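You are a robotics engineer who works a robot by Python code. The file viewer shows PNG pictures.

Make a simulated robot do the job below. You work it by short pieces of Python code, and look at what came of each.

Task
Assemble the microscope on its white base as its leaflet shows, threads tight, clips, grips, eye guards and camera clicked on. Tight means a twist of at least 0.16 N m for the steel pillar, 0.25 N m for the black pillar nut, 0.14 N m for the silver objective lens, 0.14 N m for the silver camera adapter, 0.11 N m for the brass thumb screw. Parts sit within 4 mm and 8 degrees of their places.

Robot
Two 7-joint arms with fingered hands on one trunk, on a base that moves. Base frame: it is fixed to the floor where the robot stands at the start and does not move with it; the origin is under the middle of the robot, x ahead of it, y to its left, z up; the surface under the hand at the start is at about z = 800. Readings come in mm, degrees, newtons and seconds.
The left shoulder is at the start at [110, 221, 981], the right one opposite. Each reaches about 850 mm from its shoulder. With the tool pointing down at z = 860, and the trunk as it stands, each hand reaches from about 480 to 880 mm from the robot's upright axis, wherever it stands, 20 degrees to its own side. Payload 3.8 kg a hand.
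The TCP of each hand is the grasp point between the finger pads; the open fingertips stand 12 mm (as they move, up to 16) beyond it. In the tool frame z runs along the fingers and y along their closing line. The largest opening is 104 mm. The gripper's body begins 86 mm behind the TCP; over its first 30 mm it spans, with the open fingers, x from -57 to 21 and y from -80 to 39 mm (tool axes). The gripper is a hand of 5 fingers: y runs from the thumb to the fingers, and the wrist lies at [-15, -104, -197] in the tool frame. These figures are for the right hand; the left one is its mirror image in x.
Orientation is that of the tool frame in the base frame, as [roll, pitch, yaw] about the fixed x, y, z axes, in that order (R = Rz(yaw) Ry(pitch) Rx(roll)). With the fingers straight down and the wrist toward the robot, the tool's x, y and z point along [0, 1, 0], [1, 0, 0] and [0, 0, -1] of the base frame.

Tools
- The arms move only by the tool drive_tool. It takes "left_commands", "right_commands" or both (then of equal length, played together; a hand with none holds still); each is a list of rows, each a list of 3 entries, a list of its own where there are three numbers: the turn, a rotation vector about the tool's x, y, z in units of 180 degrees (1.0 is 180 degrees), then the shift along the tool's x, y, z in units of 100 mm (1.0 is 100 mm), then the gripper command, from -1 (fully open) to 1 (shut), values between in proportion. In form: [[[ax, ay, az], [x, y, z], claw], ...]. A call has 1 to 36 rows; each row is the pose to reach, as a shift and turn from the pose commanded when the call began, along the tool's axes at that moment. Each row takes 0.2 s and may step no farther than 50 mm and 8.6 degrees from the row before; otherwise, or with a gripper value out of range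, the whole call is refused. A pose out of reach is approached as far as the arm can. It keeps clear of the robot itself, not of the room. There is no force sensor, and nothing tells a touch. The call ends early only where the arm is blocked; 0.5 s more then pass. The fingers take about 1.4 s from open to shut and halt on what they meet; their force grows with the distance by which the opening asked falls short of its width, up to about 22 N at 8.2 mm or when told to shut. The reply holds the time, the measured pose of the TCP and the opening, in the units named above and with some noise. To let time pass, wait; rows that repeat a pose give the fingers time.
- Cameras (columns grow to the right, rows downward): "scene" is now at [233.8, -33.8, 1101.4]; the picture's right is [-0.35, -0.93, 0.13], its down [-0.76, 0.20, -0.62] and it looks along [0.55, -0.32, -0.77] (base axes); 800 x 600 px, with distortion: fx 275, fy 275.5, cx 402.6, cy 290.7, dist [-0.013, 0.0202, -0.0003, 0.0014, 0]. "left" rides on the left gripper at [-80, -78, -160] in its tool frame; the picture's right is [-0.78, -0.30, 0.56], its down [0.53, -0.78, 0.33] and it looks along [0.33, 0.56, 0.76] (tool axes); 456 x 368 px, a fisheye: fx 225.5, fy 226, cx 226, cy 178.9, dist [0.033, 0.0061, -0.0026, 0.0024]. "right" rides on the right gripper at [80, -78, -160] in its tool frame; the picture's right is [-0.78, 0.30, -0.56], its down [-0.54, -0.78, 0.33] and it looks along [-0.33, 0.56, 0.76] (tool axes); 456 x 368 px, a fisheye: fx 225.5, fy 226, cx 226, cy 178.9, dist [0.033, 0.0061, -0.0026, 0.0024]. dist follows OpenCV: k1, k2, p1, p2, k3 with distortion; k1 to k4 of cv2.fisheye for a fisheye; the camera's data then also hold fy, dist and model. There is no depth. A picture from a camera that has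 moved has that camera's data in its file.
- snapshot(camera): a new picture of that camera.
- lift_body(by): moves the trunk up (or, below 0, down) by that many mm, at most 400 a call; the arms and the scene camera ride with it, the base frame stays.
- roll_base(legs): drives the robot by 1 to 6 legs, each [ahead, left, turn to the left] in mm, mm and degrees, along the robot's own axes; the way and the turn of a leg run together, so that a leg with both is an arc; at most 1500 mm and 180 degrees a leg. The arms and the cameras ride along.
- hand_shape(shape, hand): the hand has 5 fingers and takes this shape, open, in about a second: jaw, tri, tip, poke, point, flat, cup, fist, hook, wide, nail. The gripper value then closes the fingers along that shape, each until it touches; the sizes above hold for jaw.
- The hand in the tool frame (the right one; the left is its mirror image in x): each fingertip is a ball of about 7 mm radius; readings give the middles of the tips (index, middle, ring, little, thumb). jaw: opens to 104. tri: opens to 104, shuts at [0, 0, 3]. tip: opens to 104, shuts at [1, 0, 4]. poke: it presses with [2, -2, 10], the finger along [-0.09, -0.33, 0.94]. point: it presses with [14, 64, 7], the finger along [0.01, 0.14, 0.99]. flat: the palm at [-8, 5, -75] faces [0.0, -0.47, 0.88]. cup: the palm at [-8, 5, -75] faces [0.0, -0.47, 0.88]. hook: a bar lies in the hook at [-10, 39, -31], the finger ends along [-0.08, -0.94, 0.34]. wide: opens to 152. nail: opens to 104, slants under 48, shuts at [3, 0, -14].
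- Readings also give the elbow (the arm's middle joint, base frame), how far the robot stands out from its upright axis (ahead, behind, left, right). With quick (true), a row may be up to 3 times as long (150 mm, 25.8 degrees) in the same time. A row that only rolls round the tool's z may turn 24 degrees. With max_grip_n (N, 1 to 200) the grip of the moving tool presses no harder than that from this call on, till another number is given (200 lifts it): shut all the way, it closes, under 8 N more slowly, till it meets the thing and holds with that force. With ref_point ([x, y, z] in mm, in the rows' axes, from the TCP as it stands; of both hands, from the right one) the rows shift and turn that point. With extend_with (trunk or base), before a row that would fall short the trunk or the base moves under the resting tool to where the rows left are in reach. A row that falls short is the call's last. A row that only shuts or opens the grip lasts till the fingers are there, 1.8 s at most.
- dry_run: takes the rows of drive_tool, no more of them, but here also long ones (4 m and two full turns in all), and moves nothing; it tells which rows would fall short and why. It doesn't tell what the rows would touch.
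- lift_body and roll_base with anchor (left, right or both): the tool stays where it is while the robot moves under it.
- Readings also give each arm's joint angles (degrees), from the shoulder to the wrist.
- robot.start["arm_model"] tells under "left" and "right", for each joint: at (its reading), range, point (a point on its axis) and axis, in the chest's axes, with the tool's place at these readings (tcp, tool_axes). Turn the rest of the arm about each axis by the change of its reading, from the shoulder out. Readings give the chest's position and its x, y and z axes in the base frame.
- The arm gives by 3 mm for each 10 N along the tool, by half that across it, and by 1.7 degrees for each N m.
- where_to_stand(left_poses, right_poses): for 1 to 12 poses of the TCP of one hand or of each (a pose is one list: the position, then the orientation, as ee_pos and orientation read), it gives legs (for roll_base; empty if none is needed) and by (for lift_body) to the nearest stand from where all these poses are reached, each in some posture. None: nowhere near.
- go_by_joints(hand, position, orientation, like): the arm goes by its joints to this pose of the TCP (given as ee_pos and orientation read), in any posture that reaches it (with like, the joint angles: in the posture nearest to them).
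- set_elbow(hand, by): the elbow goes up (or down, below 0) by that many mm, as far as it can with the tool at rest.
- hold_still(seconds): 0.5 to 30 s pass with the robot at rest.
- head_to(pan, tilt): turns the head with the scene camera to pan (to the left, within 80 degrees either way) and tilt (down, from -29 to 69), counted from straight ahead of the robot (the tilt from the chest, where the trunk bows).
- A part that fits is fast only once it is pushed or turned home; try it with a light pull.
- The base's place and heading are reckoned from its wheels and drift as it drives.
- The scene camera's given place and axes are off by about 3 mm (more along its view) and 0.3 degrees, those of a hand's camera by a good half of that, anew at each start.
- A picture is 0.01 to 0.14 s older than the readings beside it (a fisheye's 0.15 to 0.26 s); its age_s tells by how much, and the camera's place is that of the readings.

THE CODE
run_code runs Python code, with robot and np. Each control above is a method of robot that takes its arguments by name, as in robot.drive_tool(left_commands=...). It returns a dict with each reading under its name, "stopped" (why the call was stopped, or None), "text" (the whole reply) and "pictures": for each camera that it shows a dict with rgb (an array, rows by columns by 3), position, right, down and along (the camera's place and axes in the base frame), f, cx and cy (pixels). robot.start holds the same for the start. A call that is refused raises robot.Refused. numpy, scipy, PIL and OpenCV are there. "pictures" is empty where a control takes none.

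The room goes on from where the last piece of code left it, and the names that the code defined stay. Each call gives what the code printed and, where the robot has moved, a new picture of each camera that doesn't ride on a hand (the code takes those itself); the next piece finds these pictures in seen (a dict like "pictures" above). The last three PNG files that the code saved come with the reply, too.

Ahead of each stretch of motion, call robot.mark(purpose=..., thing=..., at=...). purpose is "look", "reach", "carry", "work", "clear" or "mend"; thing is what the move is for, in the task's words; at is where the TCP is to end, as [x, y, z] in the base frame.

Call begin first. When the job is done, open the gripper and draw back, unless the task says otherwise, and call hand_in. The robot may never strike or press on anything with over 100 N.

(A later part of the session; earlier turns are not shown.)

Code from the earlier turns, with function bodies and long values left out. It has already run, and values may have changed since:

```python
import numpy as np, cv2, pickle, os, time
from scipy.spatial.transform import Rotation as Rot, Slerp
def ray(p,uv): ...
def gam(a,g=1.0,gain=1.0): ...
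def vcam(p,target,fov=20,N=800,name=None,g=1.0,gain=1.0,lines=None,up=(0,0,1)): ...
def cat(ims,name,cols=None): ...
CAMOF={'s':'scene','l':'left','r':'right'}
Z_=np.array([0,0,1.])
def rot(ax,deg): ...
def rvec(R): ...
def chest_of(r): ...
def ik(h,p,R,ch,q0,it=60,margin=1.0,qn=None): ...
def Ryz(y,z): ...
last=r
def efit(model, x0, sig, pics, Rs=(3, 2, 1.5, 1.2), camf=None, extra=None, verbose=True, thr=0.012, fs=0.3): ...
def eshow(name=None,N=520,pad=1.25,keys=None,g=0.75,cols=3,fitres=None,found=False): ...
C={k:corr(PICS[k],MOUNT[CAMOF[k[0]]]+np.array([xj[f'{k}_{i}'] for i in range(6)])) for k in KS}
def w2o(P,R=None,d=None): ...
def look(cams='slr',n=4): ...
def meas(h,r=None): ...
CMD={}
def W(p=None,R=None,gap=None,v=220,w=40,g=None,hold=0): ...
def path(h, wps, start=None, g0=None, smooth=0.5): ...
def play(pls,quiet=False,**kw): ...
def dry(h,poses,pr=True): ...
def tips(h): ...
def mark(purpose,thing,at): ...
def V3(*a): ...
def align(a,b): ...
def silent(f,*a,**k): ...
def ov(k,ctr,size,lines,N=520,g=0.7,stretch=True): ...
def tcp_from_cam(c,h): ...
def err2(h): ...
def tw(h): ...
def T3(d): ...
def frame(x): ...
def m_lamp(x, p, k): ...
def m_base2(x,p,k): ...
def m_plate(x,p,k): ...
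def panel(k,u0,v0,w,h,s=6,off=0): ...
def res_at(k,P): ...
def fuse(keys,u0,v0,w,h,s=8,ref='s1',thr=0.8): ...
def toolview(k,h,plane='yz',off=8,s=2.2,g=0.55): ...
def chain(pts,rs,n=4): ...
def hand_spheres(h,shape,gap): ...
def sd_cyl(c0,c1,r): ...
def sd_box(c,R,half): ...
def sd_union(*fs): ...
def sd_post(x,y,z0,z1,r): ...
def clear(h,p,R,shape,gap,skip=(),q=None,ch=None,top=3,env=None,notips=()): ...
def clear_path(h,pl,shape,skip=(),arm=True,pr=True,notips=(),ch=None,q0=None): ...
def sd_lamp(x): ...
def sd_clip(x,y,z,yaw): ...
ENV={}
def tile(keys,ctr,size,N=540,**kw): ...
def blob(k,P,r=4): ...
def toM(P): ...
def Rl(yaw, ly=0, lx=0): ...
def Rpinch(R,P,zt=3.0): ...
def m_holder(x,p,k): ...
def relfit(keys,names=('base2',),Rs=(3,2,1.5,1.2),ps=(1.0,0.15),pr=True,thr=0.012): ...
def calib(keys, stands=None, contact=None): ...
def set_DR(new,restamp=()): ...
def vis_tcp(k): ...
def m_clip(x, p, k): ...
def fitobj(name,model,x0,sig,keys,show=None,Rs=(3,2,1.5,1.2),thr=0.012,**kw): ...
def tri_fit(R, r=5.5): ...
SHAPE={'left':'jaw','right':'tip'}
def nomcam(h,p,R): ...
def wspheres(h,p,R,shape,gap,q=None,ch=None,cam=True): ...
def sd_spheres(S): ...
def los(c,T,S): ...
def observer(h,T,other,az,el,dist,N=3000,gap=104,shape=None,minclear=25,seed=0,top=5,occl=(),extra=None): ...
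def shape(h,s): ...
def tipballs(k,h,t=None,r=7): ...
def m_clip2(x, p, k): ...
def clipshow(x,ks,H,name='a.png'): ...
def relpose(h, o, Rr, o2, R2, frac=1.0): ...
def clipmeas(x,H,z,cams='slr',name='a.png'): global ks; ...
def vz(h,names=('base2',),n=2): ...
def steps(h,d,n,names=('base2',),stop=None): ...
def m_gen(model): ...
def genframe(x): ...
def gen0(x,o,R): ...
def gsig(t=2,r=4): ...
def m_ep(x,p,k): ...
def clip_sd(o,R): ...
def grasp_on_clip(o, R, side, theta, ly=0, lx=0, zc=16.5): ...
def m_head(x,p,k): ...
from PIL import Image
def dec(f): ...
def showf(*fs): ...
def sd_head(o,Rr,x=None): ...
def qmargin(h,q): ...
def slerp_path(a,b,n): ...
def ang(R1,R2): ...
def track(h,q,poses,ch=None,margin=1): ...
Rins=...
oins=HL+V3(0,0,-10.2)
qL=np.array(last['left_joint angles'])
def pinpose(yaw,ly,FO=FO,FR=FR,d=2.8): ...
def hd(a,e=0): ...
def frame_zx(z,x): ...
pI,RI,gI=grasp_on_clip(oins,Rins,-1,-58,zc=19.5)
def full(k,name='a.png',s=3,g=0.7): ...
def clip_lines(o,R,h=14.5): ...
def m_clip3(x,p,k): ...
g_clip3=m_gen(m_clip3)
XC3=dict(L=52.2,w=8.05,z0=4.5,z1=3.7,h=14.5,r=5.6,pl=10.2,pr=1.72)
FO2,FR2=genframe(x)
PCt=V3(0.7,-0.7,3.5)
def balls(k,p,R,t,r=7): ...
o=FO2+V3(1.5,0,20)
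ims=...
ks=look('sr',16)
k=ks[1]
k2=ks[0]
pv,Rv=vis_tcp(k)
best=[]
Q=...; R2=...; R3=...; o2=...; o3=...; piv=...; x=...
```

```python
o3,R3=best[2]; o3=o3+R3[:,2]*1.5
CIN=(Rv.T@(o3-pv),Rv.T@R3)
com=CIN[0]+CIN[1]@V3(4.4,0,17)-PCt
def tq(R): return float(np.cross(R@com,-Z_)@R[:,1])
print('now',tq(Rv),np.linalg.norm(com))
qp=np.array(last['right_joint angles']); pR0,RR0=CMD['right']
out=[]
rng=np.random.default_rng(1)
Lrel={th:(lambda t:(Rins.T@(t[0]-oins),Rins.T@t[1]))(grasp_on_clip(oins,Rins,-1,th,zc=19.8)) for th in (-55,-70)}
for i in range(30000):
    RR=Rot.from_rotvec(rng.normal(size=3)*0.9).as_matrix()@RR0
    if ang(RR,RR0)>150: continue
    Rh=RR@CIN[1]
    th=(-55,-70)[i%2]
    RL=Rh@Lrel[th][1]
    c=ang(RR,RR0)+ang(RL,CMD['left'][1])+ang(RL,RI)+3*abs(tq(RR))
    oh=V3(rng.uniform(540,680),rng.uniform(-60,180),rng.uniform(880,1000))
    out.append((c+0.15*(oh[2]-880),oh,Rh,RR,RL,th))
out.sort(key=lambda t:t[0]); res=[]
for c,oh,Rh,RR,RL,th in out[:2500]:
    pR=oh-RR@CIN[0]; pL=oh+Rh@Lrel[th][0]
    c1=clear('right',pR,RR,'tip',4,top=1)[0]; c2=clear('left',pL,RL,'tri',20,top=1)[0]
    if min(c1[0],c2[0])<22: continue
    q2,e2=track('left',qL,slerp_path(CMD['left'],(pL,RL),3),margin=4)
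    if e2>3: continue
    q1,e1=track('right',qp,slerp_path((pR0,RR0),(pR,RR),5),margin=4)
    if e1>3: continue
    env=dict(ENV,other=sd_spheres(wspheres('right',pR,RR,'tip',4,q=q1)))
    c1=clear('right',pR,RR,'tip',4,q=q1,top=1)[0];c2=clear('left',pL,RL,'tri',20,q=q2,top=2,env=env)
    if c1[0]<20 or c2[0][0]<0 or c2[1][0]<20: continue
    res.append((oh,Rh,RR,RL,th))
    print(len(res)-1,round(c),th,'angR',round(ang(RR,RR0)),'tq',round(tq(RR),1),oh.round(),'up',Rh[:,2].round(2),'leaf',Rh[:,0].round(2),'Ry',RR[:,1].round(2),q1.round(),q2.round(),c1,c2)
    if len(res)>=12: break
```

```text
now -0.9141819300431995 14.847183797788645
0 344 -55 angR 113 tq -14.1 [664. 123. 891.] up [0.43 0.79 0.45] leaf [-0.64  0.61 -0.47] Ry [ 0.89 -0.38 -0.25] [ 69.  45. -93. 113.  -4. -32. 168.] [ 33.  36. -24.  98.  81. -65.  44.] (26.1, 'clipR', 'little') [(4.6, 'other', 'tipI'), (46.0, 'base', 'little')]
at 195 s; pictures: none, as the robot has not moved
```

```python
res=[]
for ax in (55,70,85,100):
  for az in (0,15,30,45):
    for ay in (-15,0,15,30):
      RR=rot(Z_,az)@rot([0,1,0],ay)@rot([1,0,0],ax)@RR0; Rh=RR@CIN[1]
      if abs(tq(RR))>7: continue
      for oh in (V3(600,110,900),V3(590,40,930),V3(570,-30,960),V3(660,130,900),V3(520,-60,950)):
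        th=-60
        pL,RL,_=grasp_on_clip(oh,Rh,-1,th,zc=19.8) if False else (oh+Rh@Lrel[-55][0],Rh@Lrel[-55][1],0)
        pR=oh-RR@CIN[0]
        c1=clear('right',pR,RR,'tip',4,top=1)[0]; c2=clear('left',pL,RL,'tri',20,top=1)[0]
        if min(c1[0],c2[0])<20: continue
        q2,e2=track('left',qL,slerp_path(CMD['left'],(pL,RL),4),margin=3)
        q1,e1=track('right',qp,slerp_path((pR0,RR0),(pR,RR),5),margin=3)
        if e1<3 and e2<3:
            env=dict(ENV,other=sd_spheres(wspheres('right',pR,RR,'tip',4,q=q1)))
            c1=clear('right',pR,RR,'tip',4,q=q1,top=1)[0];c2=clear('left',pL,RL,'tri',20,q=q2,top=2,env=env)
            res.append((oh,Rh,RR,RL))
            print(len(res)-1,ax,ay,az,'tq',round(tq(RR),1),oh,'up',Rh[:,2].round(2),q1.round(),q2.round(),c1,c2)
```

```text
tq -1.2 [520. -60. 950.] up [ 0.49  0.85 -0.19] [ 111.   68. -114.  110.  128.  -71.   97.] [  90.   32. -105.   96.  -28.   41.  -92.] (23.9, 'lamp1', 'ring') [(4.6, 'other', 'tipI'), (32.8, 'pillar', 'cam')]
40 85 0 0 tq 2.6 [590.  40. 930.] up [ 0.43  0.85 -0.31] [  96.   40. -102.   84.  134.  -79.  107.] [ 81.  38. -99.  78. -21.  68. -95.] (64.3, 'leaflet', 'cam') [(4.6, 'other', 'tipI'), (37.6, 'plate', 'index')]
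41 85 0 0 tq 2.6 [570. -30. 960.] up [ 0.43  0.85 -0.31] [ 103.   50. -107.   89.  137.  -84.  102.] [  85.   31. -100.   82.  -20.   59.  -90.] (44.0, 'leaflet', 'cam') [(4.6, 'other', 'tipI'), (45.5, 'pillar', 'cam')]
42 85 0 0 tq 2.6 [520. -60. 950.] up [ 0.43  0.85 -0.31] [ 107.   61. -112.   99.  135.  -82.  101.] [  84.   31. -102.   91.  -21.   49.  -88.] (27.2, 'lamp1', 'ring') [(4.6, 'other', 'tipI'), (27.8, 'pillar', 'cam')]
43 85 15 0 tq 6.2 [590.  40. 930.] up [ 0.33  0.85 -0.41] [  93.   33. -102.   71.  142.  -91.  109.] [ 77.  35. -98.  73. -15.  75. -89.] (32.8, 'leaflet', 'cam') [(4.6, 'other', 'tipI'), (27.6, 'plate', 'index')]
44 85 -15 15 tq -1.2 [590.  40. 930.] up [ 0.26  0.95 -0.19] [  98.   39. -102.   85.  129.  -77.   90.] [  88.   50. -105.  101.  -27.   38.  -95.] (46.0, 'pillar', 'cam') [(4.6, 'other', 'tipI'), (45.2, 'base', 'middle')]
45 85 -15 15 tq -1.2 [570. -30. 960.] up [ 0.26  0.95 -0.19] [ 105.   49. -107.   90.  132.  -81.   85.] [  96.   41. -111.  104.  -24.   28.  -89.] (66.5, 'lamp1', 'little') [(4.6, 'other', 'tipI'), (79.1, 'base', 'middle')]
46 85 -15 15 tq -1.2 [520. -60. 950.] up [ 0.26  0.95 -0.19] [ 109.   60. -112.  101.  130.  -79.   84.] [  98.   37. -116.  111.  -21.   17.  -90.] (26.4, 'lamp1', 'ring') [(4.6, 'other', 'tipI'), (65.3, 'lamp1', 'tipM')]
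47 85 0 15 tq 2.6 [590.  40. 930.] up [ 0.19  0.93 -0.31] [  96.   30. -102.   72.  134.  -91.   94.] [  81.   48. -101.   96.  -19.   46.  -93.] (28.8, 'pillar', 'cam') [(4.6, 'other', 'tipI'), (37.6, 'plate', 'index')]
48 85 0 15 tq 2.6 [570. -30. 960.] up [ 0.19  0.93 -0.31] [ 102.   41. -106.   78.  136.  -94.   90.] [  87.   40. -105.   99.  -16.   37.  -88.] (58.7, 'leaflet', 'cam') [(4.6, 'other', 'tipI'), (69.6, 'base', 'index')]
49 85 0 15 tq 2.6 [520. -60. 950.] up [ 0.19  0.93 -0.31] [ 105.   52. -111.   91.  135.  -91.   90.] [  87.   38. -108.  106.  -15.   26.  -89.] (28.9, 'lamp1', 'ring') [(4.6, 'other', 'tipI'), (60.3, 'lamp1', 'middle')]
50 85 15 15 tq 6.2 [590.  40. 930.] up [ 0.1   0.91 -0.41] [  93.   21. -103.   56.  138. -105.   97.] [ 76.  46. -98.  91. -11.  54. -89.] (32.4, 'pillar', 'cam') [(4.6, 'other', 'tipI'), (29.1, 'plate', 'index')]
51 85 15 15 tq 6.2 [570. -30. 960.] up [ 0.1   0.91 -0.41] [  99.   33. -107.   66.  140. -107.   95.] [  80.   39. -100.   95.   -9.   43.  -85.] (30.8, 'leaflet', 'cam') [(4.6, 'other', 'tipI'), (60.7, 'base', 'index')]
52 85 15 15 tq 6.2 [520. -60. 950.] up [ 0.1   0.91 -0.41] [ 102.   44. -111.   81.  139. -103.   95.] [  79.   37. -102.  102.   -9.   34.  -88.] (31.3, 'lamp1', 'index') [(4.6, 'other', 'tipI'), (56.9, 'lamp1', 'middle')]
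53 85 -15 30 tq -1.2 [570. -30. 960.] up [ 0.    0.98 -0.19] [ 104.   41. -106.   80.  131.  -91.   72.] [ 104.   42. -122.  117.   -6.    4.  -98.] (76.0, 'lamp1', 'little') [(4.6, 'other', 'tipI'), (81.4, 'base', 'middle')]
54 85 -15 30 tq -1.2 [520. -60. 950.] up [ 0.    0.98 -0.19] [ 107.   52. -111.   93.  130.  -87.   72.] [  99.   38. -119.  123.    4.   -7. -109.] (32.6, 'lamp1', 'ring') [(4.6, 'other', 'tipI'), (62.5, 'lamp1', 'middle')]
55 85 0 30 tq 2.6 [570. -30. 960.] up [-0.06  0.95 -0.31] [ 101.   32. -106.   69.  133. -104.   78.] [  91.   45. -111.  113.   -4.   13.  -96.] (57.5, 'pillar', 'cam') [(4.6, 'other', 'tipI'), (70.4, 'base', 'index')]
56 85 0 30 tq 2.6 [520. -60. 950.] up [-0.06  0.95 -0.31] [ 104.   44. -111.   84.  132.  -99.   79.] [  87.   41. -110.  119.    2.    3. -104.] (34.4, 'lamp1', 'ring') [(4.6, 'other', 'tipI'), (56.0, 'lamp1', 'middle')]
57 85 15 30 tq 6.2 [570. -30. 960.] up [-0.14  0.9  -0.41] [ 106.   19. -126.   55.  148. -112.   76.] [  79.   45. -102.  109.    1.   21.  -95.] (40.7, 'pillar', 'cam') [(4.6, 'other', 'tipI'), (64.8, 'base', 'palm')]
58 85 15 30 tq 6.2 [520. -60. 950.] up [-0.14  0.9  -0.41] [ 101.   36. -111.   74.  135. -111.   85.] [  74.   42. -101.  115.    4.   12. -101.] (37.3, 'lamp1', 'ring') [(4.6, 'other', 'tipI'), (51.4, 'lamp1', 'middle')]
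59 85 -15 45 tq -1.2 [570. -30. 960.] up [-0.25  0.95 -0.19] [ 103.   33. -106.   72.  129.  -99.   60.] [  84.   47. -103.  127.   20.  -22. -129.] (55.7, 'pillar', 'cam') [(4.6, 'other', 'tipI'), (84.8, 'base', 'index')]
60 85 -15 45 tq -1.2 [520. -60. 950.] up [-0.25  0.95 -0.19] [ 106.   44. -110.   87.  129.  -95.   61.] [  70.   41.  -95.  130.   14.  -34. -131.] (40.3, 'lamp1', 'little') [(4.6, 'other', 'tipI'), (58.4, 'lamp1', 'middle')]
61 85 0 45 tq 2.6 [520. -60. 950.] up [-0.3   0.9  -0.31] [ 104.   36. -110.   79.  128. -106.   68.] [  63.   43.  -91.  127.    9.  -21. -121.] (39.8, 'pillar', 'cam') [(4.6, 'other', 'tipI'), (51.0, 'lamp1', 'middle')]
62 100 -15 0 tq -1.0 [590.  40. 930.] up [0.43 0.9  0.03] [  93.   47. -102.   90.  139.  -65.   86.] [  98.   41. -110.   92.  -35.   55.  -83.] (65.8, 'leaflet', 'cam') [(4.6, 'other', 'tipI'), (56.9, 'plate', 'middle')]
63 100 -15 0 tq -1.0 [570. -30. 960.] up [0.43 0.9  0.03] [ 100.   57. -107.   93.  143.  -72.   81.] [ 104.   32. -112.   93.  -31.   48.  -76.] (45.4, 'leaflet', 'cam') [(4.6, 'other', 'tipI'), (50.2, 'pillar', 'cam')]
64 100 0 0 tq 2.8 [590.  40. 930.] up [ 0.43  0.9  -0.08] [  90.   42. -101.   80.  145.  -77.   92.] [  93.   38. -106.   83.  -27.   66.  -80.] (35.5, 'leaflet', 'cam') [(4.6, 'other', 'tipI'), (55.9, 'base', 'middle')]
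65 100 -15 15 tq -1.0 [590.  40. 930.] up [0.19 0.98 0.03] [  92.   37. -101.   76.  140.  -80.   75.] [ 107.   47. -121.  107.  -34.   35.  -72.] (49.4, 'pillar', 'cam') [(4.6, 'other', 'tipI'), (58.6, 'base', 'middle')]
66 100 -15 15 tq -1.0 [570. -30. 960.] up [0.19 0.98 0.03] [  99.   47. -106.   81.  143.  -85.   71.] [ 115.   35. -124.  108.  -26.   27.  -68.] (36.8, 'leaflet', 'wrist') [(4.6, 'other', 'tipI'), (92.5, 'pillar', 'cam')]
67 100 0 15 tq 2.8 [590.  40. 930.] up [ 0.18  0.98 -0.08] [  90.   30. -101.   65.  144.  -92.   82.] [  97.   47. -113.   99.  -26.   46.  -73.] (38.6, 'leaflet', 'wrist') [(4.6, 'other', 'tipI'), (55.9, 'base', 'middle')]
68 100 -15 30 tq -1.0 [570. -30. 960.] up [-0.08  1.    0.03] [  97.   37. -105.   69.  141.  -98.   61.] [ 127.   30. -136.  120.   -5.    4.  -73.] (32.4, 'leaflet', 'wrist') [(4.6, 'other', 'tipI'), (98.1, 'base', 'middle')]
69 100 -15 30 tq -1.0 [520. -60. 950.] up [-0.08  1.    0.03] [ 101.   48. -110.   83.  141.  -94.   60.] [ 125.   24. -133.  125.    8.   -7.  -82.] (22.9, 'lamp1', 'little') [(4.6, 'other', 'tipI'), (67.9, 'lamp1', 'tipM')]
70 100 0 30 tq 2.8 [570. -30. 960.] up [-0.08  0.99 -0.08] [  95.   29. -105.   58.  142. -109.   69.] [ 113.   38. -126.  115.   -9.   14.  -69.] (20.0, 'leaflet', 'wrist') [(4.6, 'other', 'tipI'), (91.0, 'base', 'index')]
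71 100 0 30 tq 2.8 [520. -60. 950.] up [-0.08  0.99 -0.08] [  98.   41. -110.   75.  142. -104.   69.] [ 112.   32. -127.  121.    0.    4.  -76.] (24.6, 'lamp1', 'ring') [(4.6, 'other', 'tipI'), (65.3, 'lamp1', 'middle')]
72 100 -15 45 tq -1.0 [570. -30. 960.] up [-0.33  0.94  0.03] [  96.   26. -105.   57.  137. -109.   49.] [ 116.   36. -123.  128.   36.  -23. -111.] (39.8, 'leaflet', 'wrist') [(4.6, 'other', 'tipI'), (105.0, 'base', 'middle')]
73 100 -15 45 tq -1.0 [520. -60. 950.] up [-0.33  0.94  0.03] [  99.   39. -109.   75.  137. -103.   50.] [  83.   36.  -96.  132.   37.  -46. -130.] (31.7, 'lamp1', 'little') [(4.6, 'other', 'tipI'), (64.1, 'lamp1', 'tipM')]
74 100 0 45 tq 2.8 [520. -60. 950.] up [-0.34  0.94 -0.08] [  98.   32. -112.   68.  138. -112.   59.] [  85.   40. -103.  130.   34.  -27. -118.] (33.0, 'lamp1', 'ring') [(4.6, 'other', 'tipI'), (59.4, 'lamp1', 'middle')]
at 195 s; pictures: none, as the robot has not moved
```

```python
RRh=rot(Z_,20)@rot([0,1,0],-9)@rot([1,0,0],85)@RR0
oh=V3(585,15,938); Rh=RRh@CIN[1]; pRh=oh-RRh@CIN[0]
pLh,RLh=oh+Rh@Lrel[-55][0],Rh@Lrel[-55][1]
Ra=rot([1,0,0],12)@RR0; Rb=rot(Z_,8)@rot([0,1,0],-3)@rot([1,0,0],48)@RR0
wR=[W(pR0+V3(3,0,45),v=70),W(V3(478,-240,945),Ra,v=110),W(V3(535,-115,965),Rb,v=130,w=32),W(pRh,RRh,v=120,w=32)]
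plR=path('right',wR,smooth=0.7)
print([round(tq(x[1]),1) for x in plR])
clear_path('right',plR,'tip')
def clip_pts(o,R): return np.array([o+R@V3(u,0,w) for u,w in ((0,0),(0,12),(0,24),(15,15),(30,15),(45,15),(54,14))])
def held_clear(pl,rel_,pts,skip=()):
    worst={}
    for i,(p,R,g) in enumerate(pl):
        P=pts(p+R@rel_[0],R@rel_[1])
        for nm,f in ENV.items():
            if nm in skip: continue
            d=float(f(P).min())
            if nm not in worst or d<worst[nm][0]: worst[nm]=(round(d,1),nm,i)
    print('held',sorted(worst.values())[:4])
held_clear(plR,CIN,clip_pts)
pLs=pLh+Rh[:,2]*45
wL=[W(V3(735,185,935),v=120),W(pLs,RLh,gap=34,v=120,w=30)]
plL=path('left',wL,smooth=0.7)
clear_path('left',plL,'tri')
print(len(plL),len(plR),ang(RLh,CMD['left'][1]))
def mutual(plL,plR,sL=None,sR=None):
    n=max(len(plL),len(plR)); ch=chest_of(last); qs={h:np.array(last[h+'_joint angles']) for h in CMD}; w=(1e9,)
    for i in range(n):
        S={}
        for h,pl,s in (('left',plL,sL),('right',plR,sR)):
            p,R,g=pl[min(i,len(pl)-1)]; qs[h],e=ik(h,*w2o(p,R),ch,qs[h],margin=0)
            S[h]=wspheres(h,p,R,s or SHAPE[h],max(0,52*(1-g)),q=qs[h])
        d=np.linalg.norm(S['left'][:,None,:3]-S['right'][None,:,:3],axis=2)-S['left'][:,3,None]-S['right'][None,:,3]
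        if d.min()<w[0]: w=(round(float(d.min()),1),i,np.unravel_index(d.argmin(),d.shape))
    print('mutual',w)
mutual(plL,plR)
dry('right',plR);dry('left',plL)
```

```text
[-0.9, -0.9, -0.9, -0.9, -0.8, -0.7, -0.5, -0.2, -0.0, 0.2, 0.4, 0.5, 0.6, 0.7, 0.8, 0.9, 0.8, 0.8, 0.6, 0.5, 0.4, 0.3]
right clear [(11.6, 'ep2', 'tipT', 0), (30.5, 'arm', 'index', 0), (36.7, 'desk', 'tipT', 0), (46.2, 'leaflet', 'cam', 0), (47.4, 'lamp2', 'wrist', 0)] ik 0.0 rows 22
held [(4.7, 'ep2', 0), (9.3, 'desk', 0), (19.6, 'lamp2', 8), (32.3, 'lens', 0)]
left clear [(7.1, 'desk', 'cam', 16), (35.8, 'base', 'index', 25), (36.8, 'plate', 'index', 27), (57.1, 'clipR', 'index', 28), (57.8, 'cam', 'tipT', 0)] ik 0.1 rows 33
33 22 158.6414761894647
mutual (49.8, 32, (np.int64(10), np.int64(10)))
right dry: every row is in reach
left dry: every row is in reach
at 195 s; pictures: scene
```

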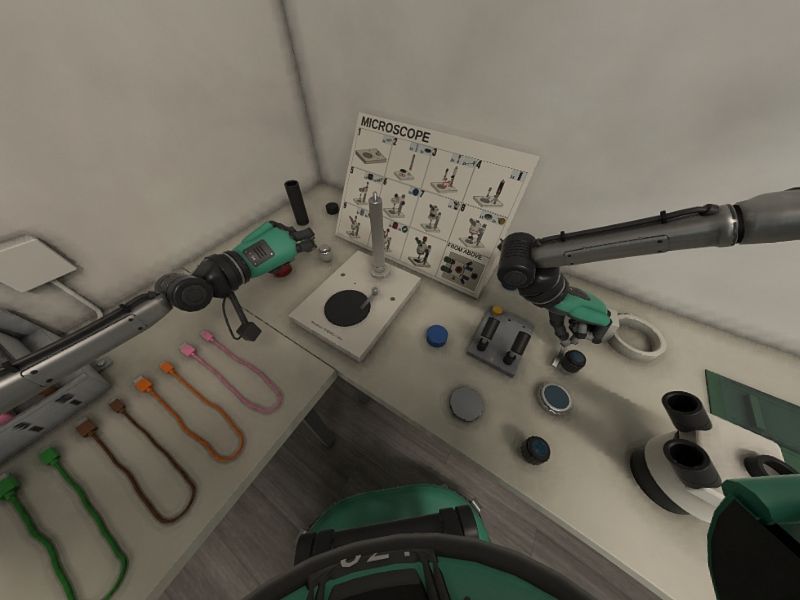

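```python
RL0=CMD['left'][1]
def part(Ra,Rb,t): return Rot.from_rotvec(t*rvec(Rb@Ra.T)).as_matrix()@Ra
wL=[W(V3(745,190,945),part(RL0,RLh,0.08),v=150),W(V3(660,150,985),part(RL0,RLh,0.5),v=150,w=40),W(pLs,RLh,gap=34,v=120,w=40)]
plL=path('left',wL,smooth=0.6)
clear_path('left',plL,'tri'); mutual(plL,plR)
mark('mend','stage clip',pRh)
play({'right':plR[:7]})
k0=k
k=look('r',8)[0]
def ownview(k,h,c=(0,0,15),size=80,N=520,lines=[]):
    p,R=vis_tcp(k); q=vcam(C[k],p+R@V3(*c),np.degrees(size/np.linalg.norm(C[k]['position']-p-R@V3(*c))),N,up=-R[:,2],g=0.7,lines=lines)
    return q['im'] if 'im' in q else Image.fromarray(np.uint8(gam(q['rgb'],0.7)))
cat([ownview(kk,'right',(0,-8,18),N=700) for kk in (k0,k)],'a.png'); print(tips('right')[[0,4]])
```

```text
left clear [(37.9, 'base', 'middle', 23), (40.8, 'plate', 'middle', 23), (55.7, 'desk', 'cam', 9), (57.9, 'clipR', 'index', 23), (58.8, 'cam', 'tipT', 0)] ik 0.1 rows 24
mutual (49.8, 23, (np.int64(10), np.int64(10)))
r t 196.5 p [ 473.82 -248.26  926.31] z [-0.325, 0.009, -0.946] yaw -101.0 err [-0.   -0.62  1.28] [ 0.18  0.07 -0.21] gap 0.2 q [126, 57, -130, 117, 88, -112, 140] elb [304, -341, 1224]
[[ 3.1  7.9  3.6]
 [-0.7 -6.9  2.9]]
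at 196 s; pictures: scene, a.png
```

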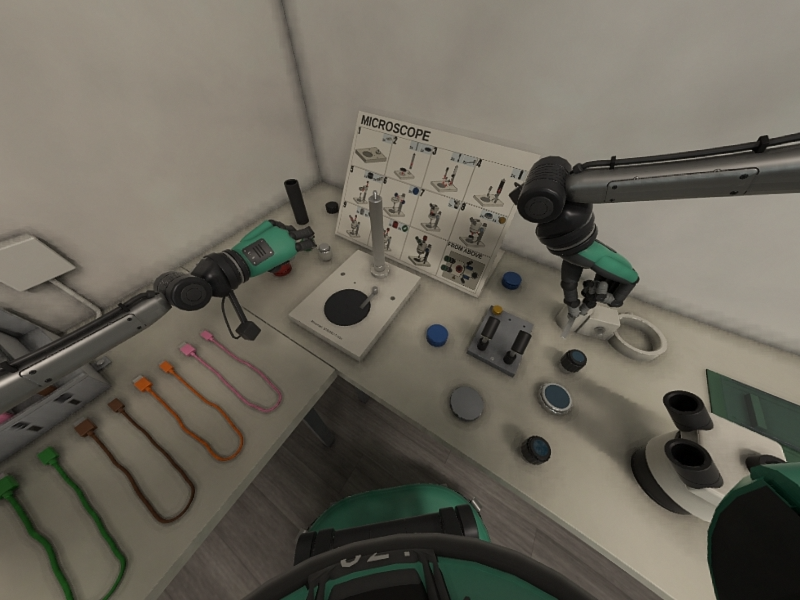

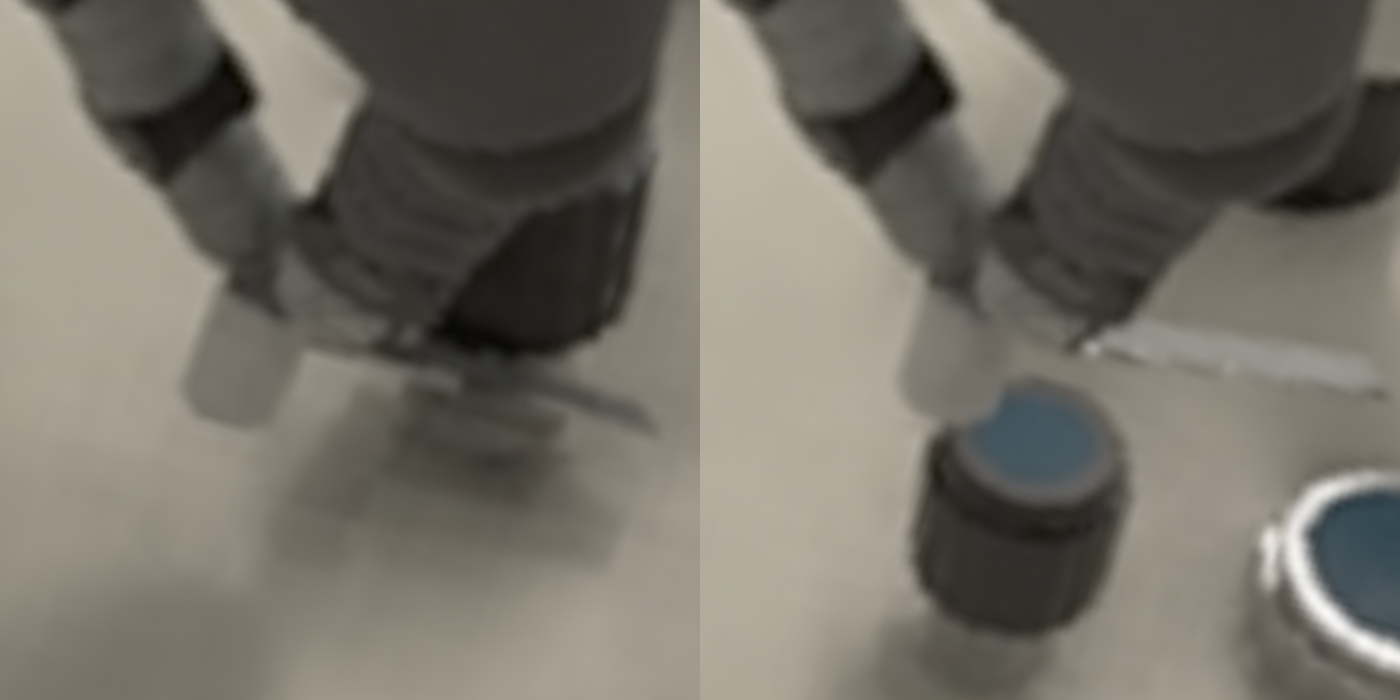

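```python
wR=[W(V3(482,-232,948),rot([1,0,0],14)@RR0,v=90,w=25),W(V3(535,-115,965),Rb,v=110,w=25),W(pRh,RRh,v=100,w=25)]
plR=path('right',wR,smooth=0.8)
clear_path('right',plR,'tip'); held_clear(plR,CIN,clip_pts); mutual(plL,plR)
play({'right':plR,'left':plL})
ks=look('slr',8); print(ks,tips('right')[[0,4]])
pR_,RR_=meas('right'); o,Rc=pR_+RR_@CIN[0],RR_@CIN[1]
cat([ov(k,o+Rc@V3(12,0,14),110,L,N=520) for L in ([],clip_lines(o,Rc)) for k in ks],'a.png',cols=3)
```

```text
right clear [(47.4, 'lamp1', 'tipI', 9), (50.6, 'pillar', 'cam', 20), (57.9, 'lamp2', 'tipT', 6), (74.9, 'ep2', 'tipI', 0), (80.8, 'arm', 'tipI', 0)] ik 0.0 rows 21
held [(20.0, 'lamp2', 4), (38.4, 'lamp1', 7), (61.1, 'ep2', 0), (75.9, 'arm', 0)]
mutual (49.8, 23, (np.int64(10), np.int64(10)))
r t 201.8 p [590.57  14.89 938.51] z [-0.581, 0.771, -0.26] yaw -78.4 err [ 0.84 -0.11 -0.03] [ 0.06 -0.05 -0.25] gap 0.2 q [99, 36, -103, 78, 132, -87, 86] elb [403, -269, 1158]
l t 201.8 p [595.38  80.2  923.51] z [-0.152, -0.958, 0.243] yaw -107.0 err [-0.08 -0.81  0.72] [-0.17  0.11 -0.1 ] gap 32.3 q [84, 55, -103, 104, -24, 37, -93] elb [448, 548, 1108]
['s65', 'l65', 'r65'] [[ 3.1  7.9  3.6]
 [-0.7 -6.9  2.9]]
at 202 s; pictures: scene, a.png
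```

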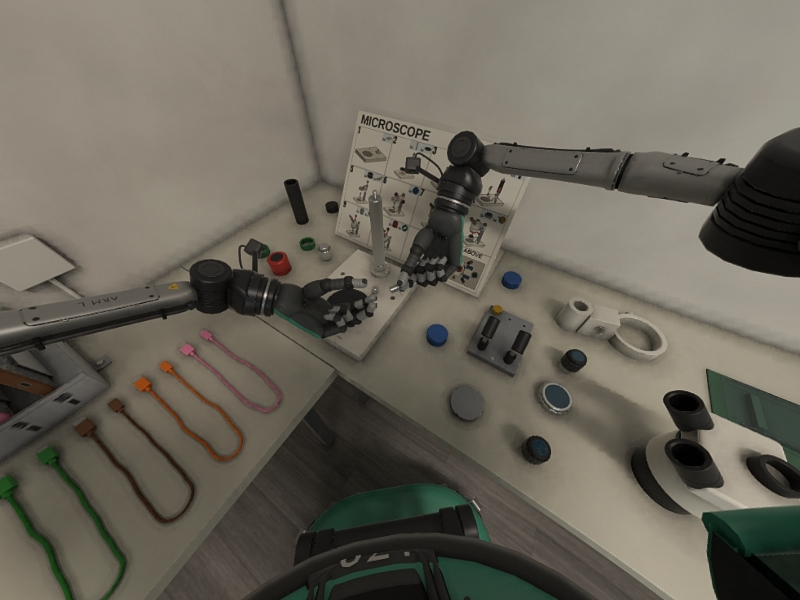

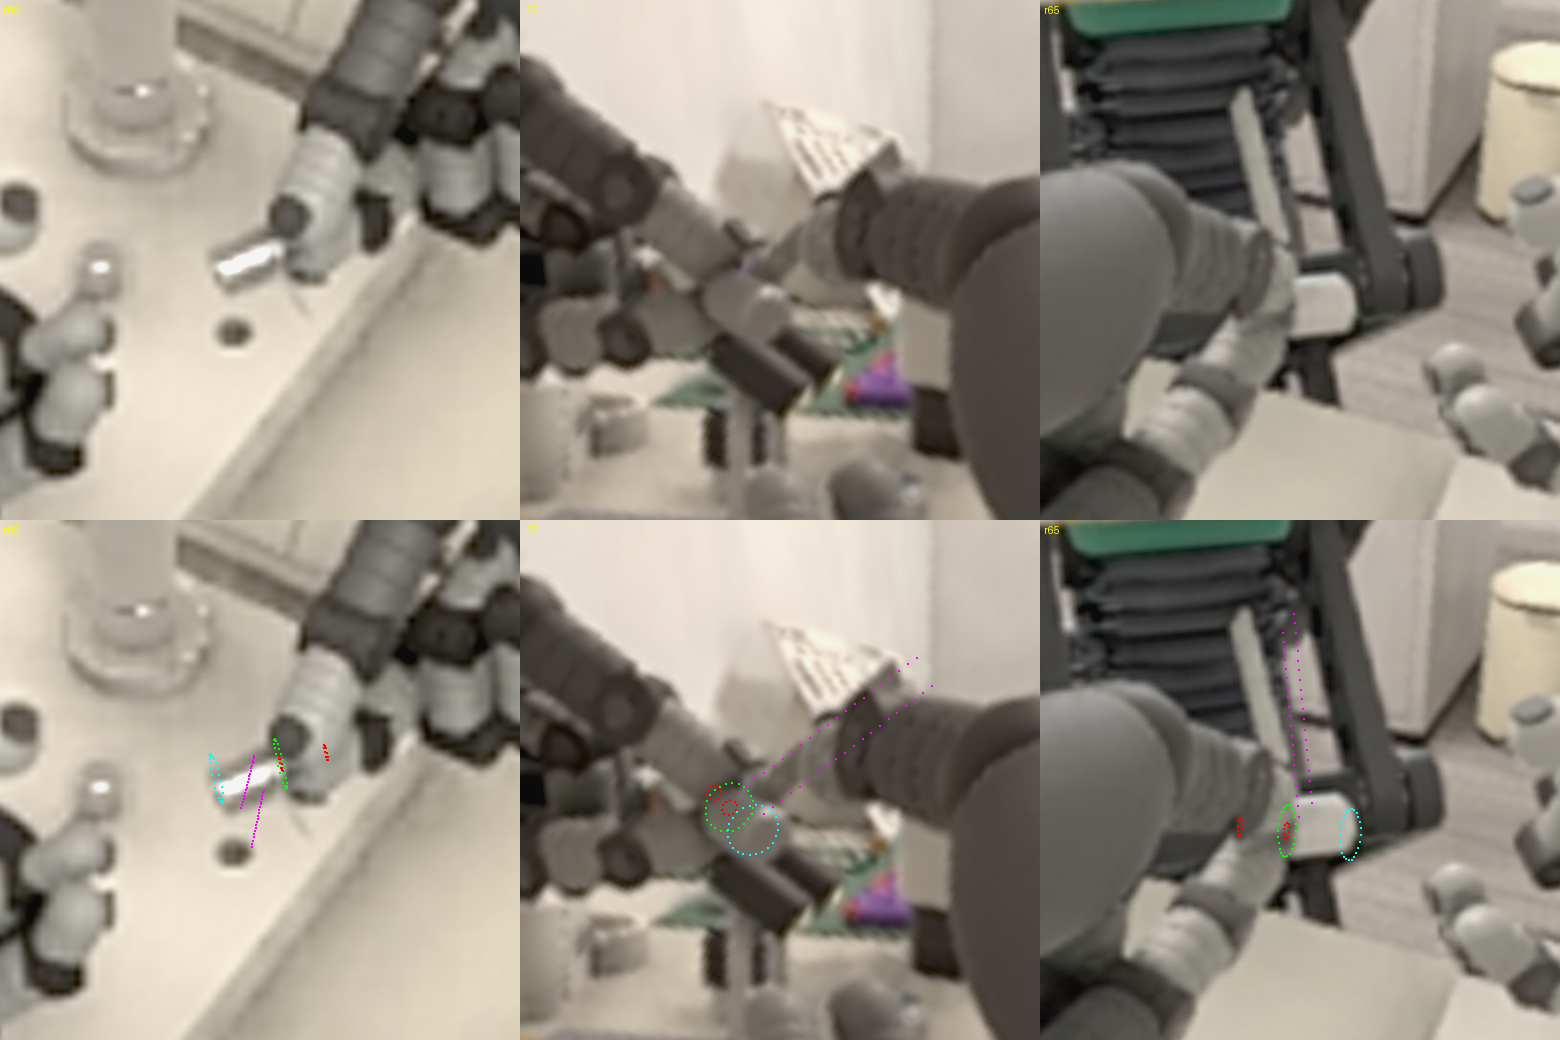

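```python
relfit([ks[0]],names=('base2','holder','ep2','lamp1','lamp2','blue1'))
piv=pR_+RR_@PCt
Q=rot(RR_[:,1],-15); o2=piv+Q@(o-piv); R2=Q@Rc
x=gen0(dict(XC3,hsil=1,hsill=0,htop=1,harc='far',hr_=(4,12.5),endl=0,t0l=0.0,t1l=0.25,t0r=0.4,leafs=0,hsides=(1,-1)),o2,R2)
x=efit(g_clip3,x,dict(gsig(2,6)),{kk:C[kk] for kk in ks},Rs=(3,2,1.2,1),thr=0.008)
o3,R3=genframe(x)
print('in tool',RR_.T@(o3-pR_),'axis',RR_.T@R3[:,2],'leaf',RR_.T@R3[:,0])
cat([ov(k,o+Rc@V3(12,0,14),80,clip_lines(o3,R3),N=520) for k in ks],'a.png',cols=3)
cat([full(k,None,2) for k in ks[1:]],'b.png')
```

```text
s65 [ 0.59  0.51 -0.16  0.04 -0.05 -0.  ] n 323 / 385 med 0.11
dx=1.25±0.23 dy=0.19±0.20 dz=0.49±0.28 a=-1.93±0.81 b=-0.13±0.47 c=3.65±0.66
   {'s65': (19, 20, 0.58), 'l65': (33, 36, 0.2), 'r65': (47, 52, 0.23)}
in tool [-2.39 -0.21  1.07] axis [0.44 0.   0.9 ] leaf [-0.67 -0.67  0.33]
at 202 s; pictures: a.png, b.png
```

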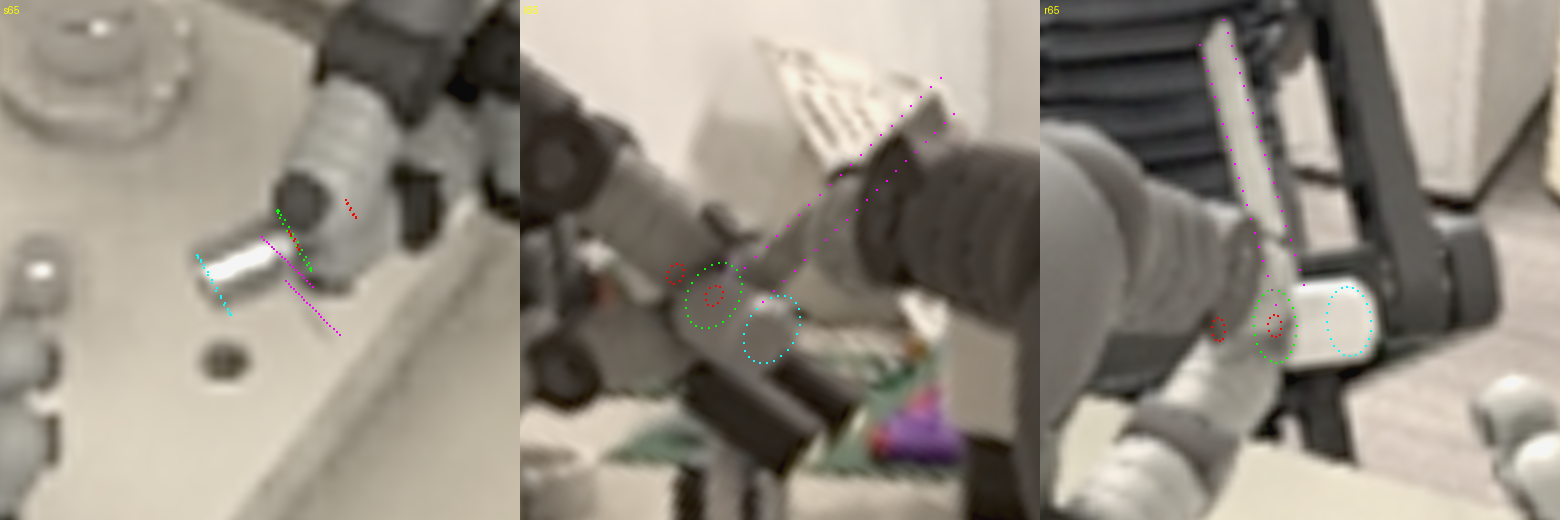

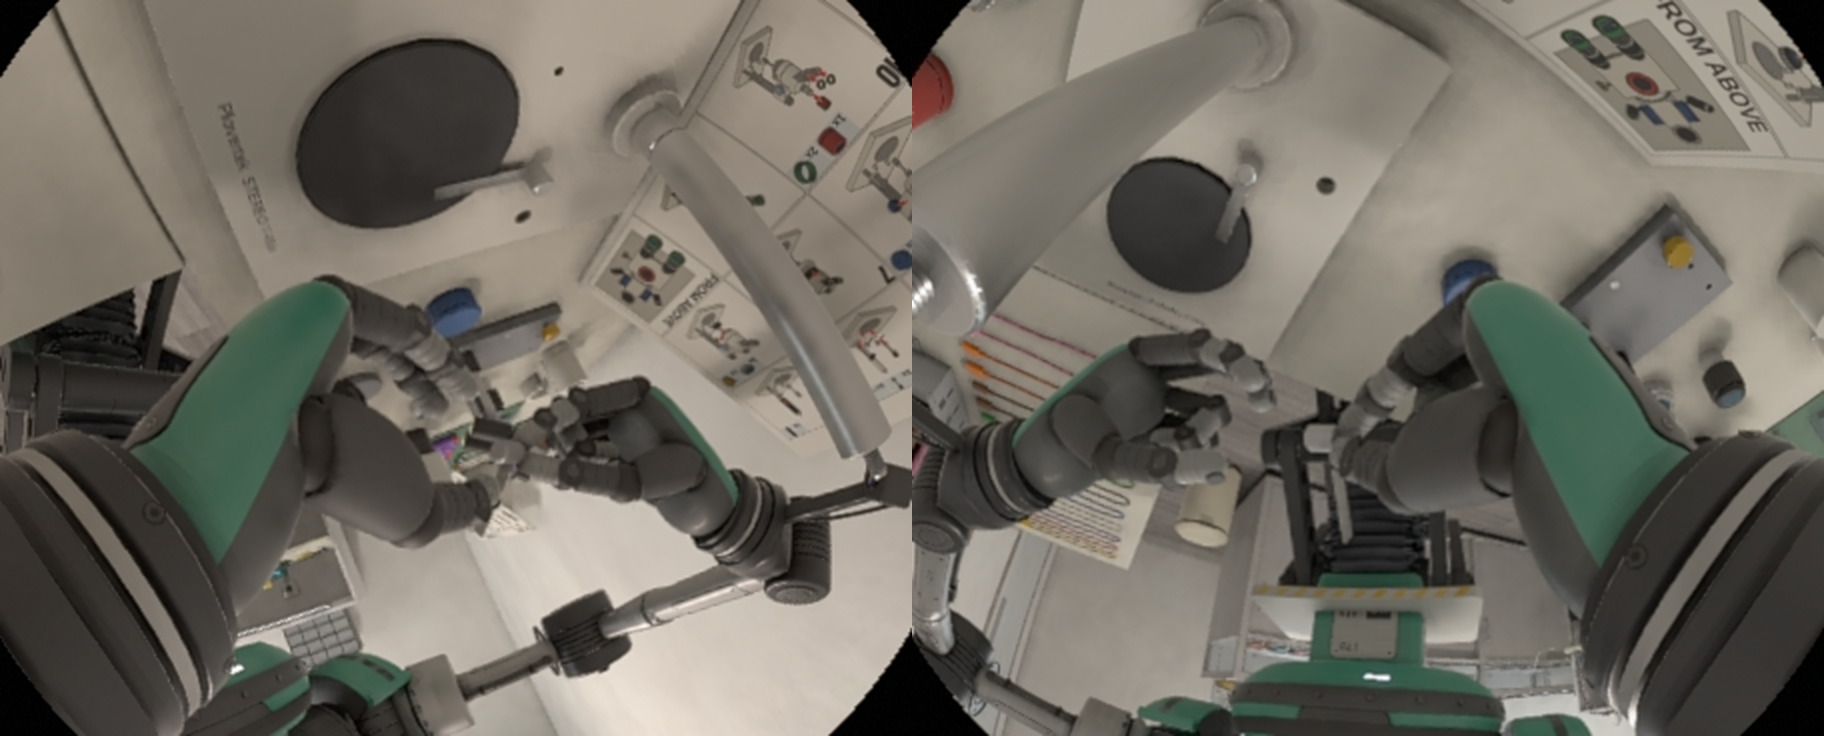

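```python
relfit(ks[1:],names=('base2','pillar','blue1'))
x=gen0(dict(x,h=15.5),o3,R3)
x=efit(g_clip3,x,dict(gsig(1.5,4),h=1.5,r=0.3),{kk:C[kk] for kk in ks},Rs=(2.5,1.5,1.2,1),thr=0.008)
o3,R3=genframe(x); xc=x
for k in ks[1:]:
    h=CAMOF[k[0]]; print(h,vis_tcp(k)[0]-CMD[h][0],np.degrees(rvec(vis_tcp(k)[1]@CMD[h][1].T)))
pLv,RLv=vis_tcp(ks[1]); pRv,RRv=vis_tcp(ks[2])
print('in tool',RRv.T@(o3-pRv),'axis',RRv.T@R3[:,2],'leaf',RRv.T@R3[:,0])
tl=tips('left')[[0,1,4]]; print(tl)
cat([ov(k,o3+R3@V3(8,0,35),100,clip_lines(o3,R3,x['h'])+[np.vstack(balls(k,pLv,RLv,tl)),np.vstack(balls(k,pRv,RRv,np.array([[2.5,8,3.8],[-0.5,-7.3,3]])))],N=520) for k in ks],'a.png',cols=3)
```

```text
l65 [-0.42  1.33  0.19 -0.03 -0.06 -0.13] n 82 / 214 med 0.28
r65 [-0.35 -0.47  1.72  0.35 -0.05 -0.08] n 77 / 214 med 0.22
h=16.64±0.34 r=6.14±0.08 dx=1.10±0.25 dy=-0.51±0.26 dz=-0.95±0.29 a=-0.67±0.72 b=-1.10±0.55 c=-0.71±0.65
   {'s65': (20, 20, 0.23), 'l65': (34, 36, 0.23), 'r65': (46, 52, 0.17)}
left [-0.34  0.57  1.74] [-0.18  0.1  -0.28]
right [ 0.07  0.05 -2.07] [ 0.02 -0.34 -0.26]
in tool [-1.38 -0.97 -0.82] axis [0.45 0.02 0.89] leaf [-0.66 -0.66  0.35]
[[ -8.6  24.4   4.3]
 [  9.1  24.2   3.4]
 [  0.  -25.2   2.7]]
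at 202 s; pictures: a.png
```

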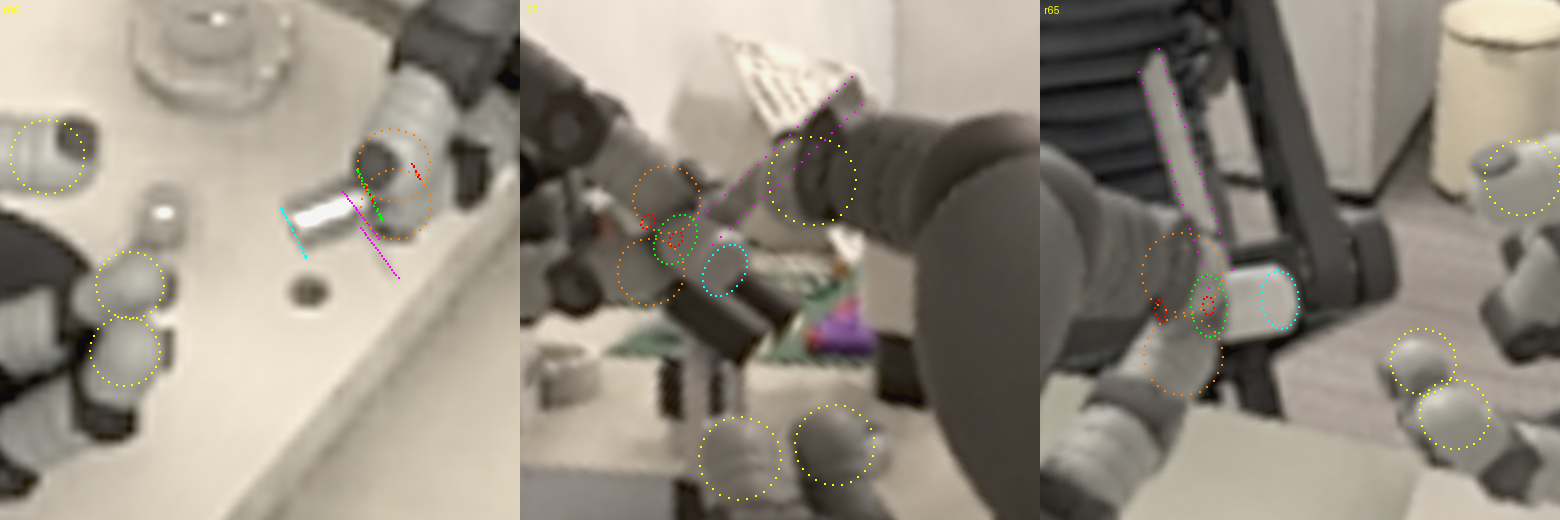

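```python
XC3.update(h=16.5,r=6.05)
def grasp_tri(o,R,theta,zc,r=6.0,side=-1):
    z=side*R[:,2]; y=-(rot(z,theta)@R[:,0]); Rt=Ryz(y,z); Q=align(z,-Z_)
    g_,off,dz=tri_fit(Q@Rt,r); return o+R[:,2]*zc+Q.T@off,Rt,g_
pL,RL,g_=grasp_tri(o3,R3,-57,21.5); print(g_,ang(RL,CMD['left'][1]))
offL=pLv-CMD['left'][0]
pLc=pL-offL
plL=path('left',[W(pLc+R3[:,2]*22,RL,gap=24,v=45,w=20),W(pLc,v=25)],smooth=0.4)
clear_path('left',plL,'tri'); mutual(plL,[CMD['right']+(1,)])
play({'left':plL})
ks=look('slr',8)
relfit([ks[0]],names=('base2','holder','ep2','lamp1','lamp2','blue1'));relfit(ks[1:],names=('base2','pillar','blue1'))
pLv,RLv=vis_tcp(ks[1]); pRv,RRv=vis_tcp(ks[2]); print(pLv-pL,pRv-CMD['right'][0])
tl=tips('left')[[0,1,4]]; print(tl)
cat([ov(k,o3+R3@V3(4,0,18),70,L,N=520) for LL in (0,1) for k in ks for L in [clip_lines(o3,R3,16.5)+[np.vstack(balls(k,pLv,RLv,tl))] if LL else []]],'a.png',cols=3)
```

```text
7.659710148429 17.582299164980125
left clear [(37.9, 'base', 'middle', 0), (41.6, 'plate', 'middle', 0), (58.2, 'clipR', 'index', 0), (59.9, 'desk', 'middle', 0), (92.6, 'blue1', 'middle', 10)] ik 0.1 rows 11
mutual (8.6, 10, (np.int64(21), np.int64(21)))
l t 204.2 p [585.24  38.29 931.11] z [0.148, -0.942, 0.302] yaw -104.2 err [-0.57  0.82  1.59] [-0.    0.08 -0.02] gap 25.6 q [80, 54, -104, 116, -22, 10, -86] elb [444, 542, 1095]
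s66 [ 0.5   0.14 -0.26  0.01 -0.06 -0.  ] n 321 / 385 med 0.12
l66 [-0.99 -0.35  0.86  0.08 -0.17  0.06] n 81 / 214 med 0.24
r66 [-0.24 -1.23  3.32  0.31 -0.03 -0.15] n 97 / 214 med 0.19
[-1.67 -0.53 -2.43] [-0.7   0.11 -3.67]
[[ -9.3  19.8   3.2]
 [  9.4  18.8   4.1]
 [  0.2 -19.3   2.3]]
at 204 s; pictures: scene, a.png
```

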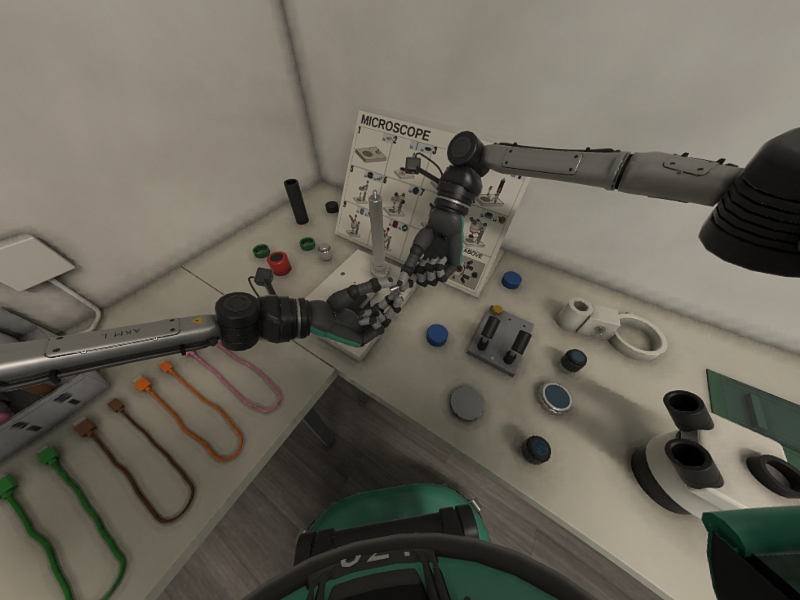

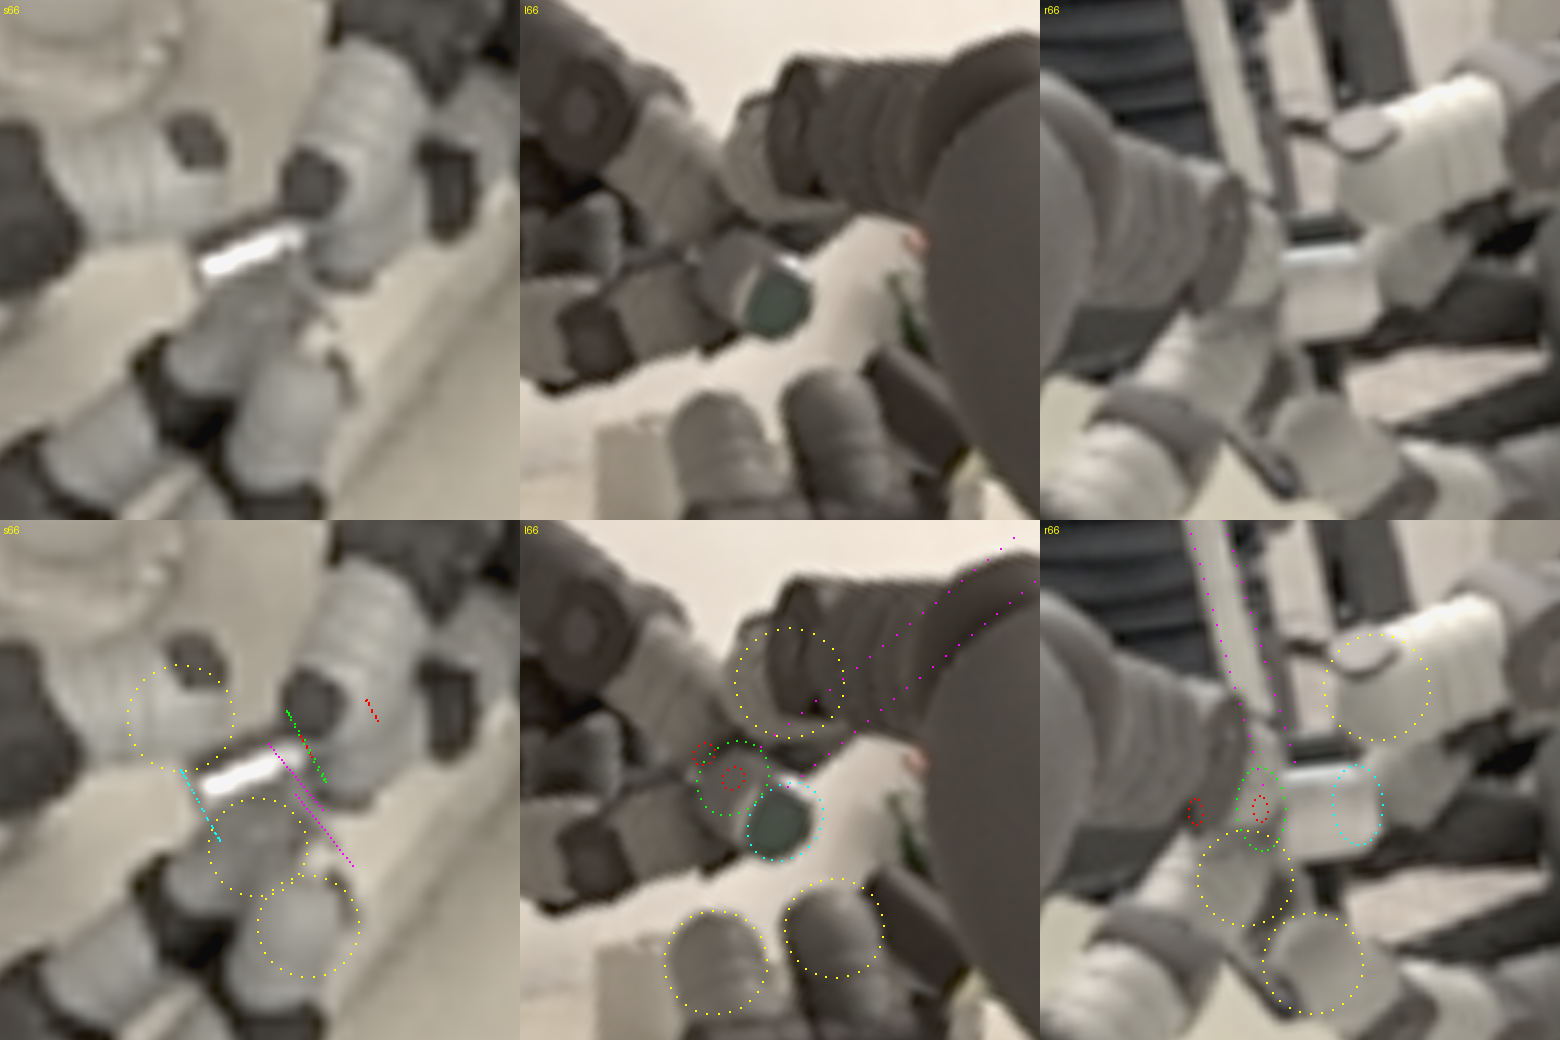

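```python
x=gen0(dict(xc,h=16.5,leafl=0,htopl=1,harcl=(-170,170),t0r=0.35),o3,R3)
x=efit(g_clip3,x,dict(gsig(1.0,1.5)),{kk:C[kk] for kk in ks},Rs=(2,1.5,1.2,1),thr=0.008)
o4,R4=genframe(x)
top=o4+R4[:,2]*26.7
print('top in L tool',RLv.T@(top-pLv),'axis',RLv.T@R4[:,2],' want',RL.T@(o3+R3[:,2]*26.7-pL))
ov(ks[1],o3+R3@V3(4,0,18),70,[],N=520); v=ray(ov.q[ks[1]],np.array([778-520,302.])); c0=RLv.T@(C[ks[1]]['position']-pLv); v=RLv.T@v
for z in (-2,0,2): print(c0+v*(z-c0[2])/v[2])
eshow('a.png')
```

```text
dx=0.26±0.26 dy=-0.25±0.20 dz=-0.43±0.29 a=-0.71±0.68 b=-1.13±0.52 c=0.39±0.52
   {'s66': (20, 20, 0.28), 'l66': (4, 8, 0.73), 'r66': (46, 52, 0.18)}
top in L tool [-1.71 -0.55 -0.85] axis [ 0.01  0.02 -1.  ]  want [ 0.    1.17 -1.47]
[-3.06 -2.12 -2.  ]
[-2.06 -1.15  0.  ]
[-1.07 -0.18  2.  ]
at 204 s; pictures: a.png
```

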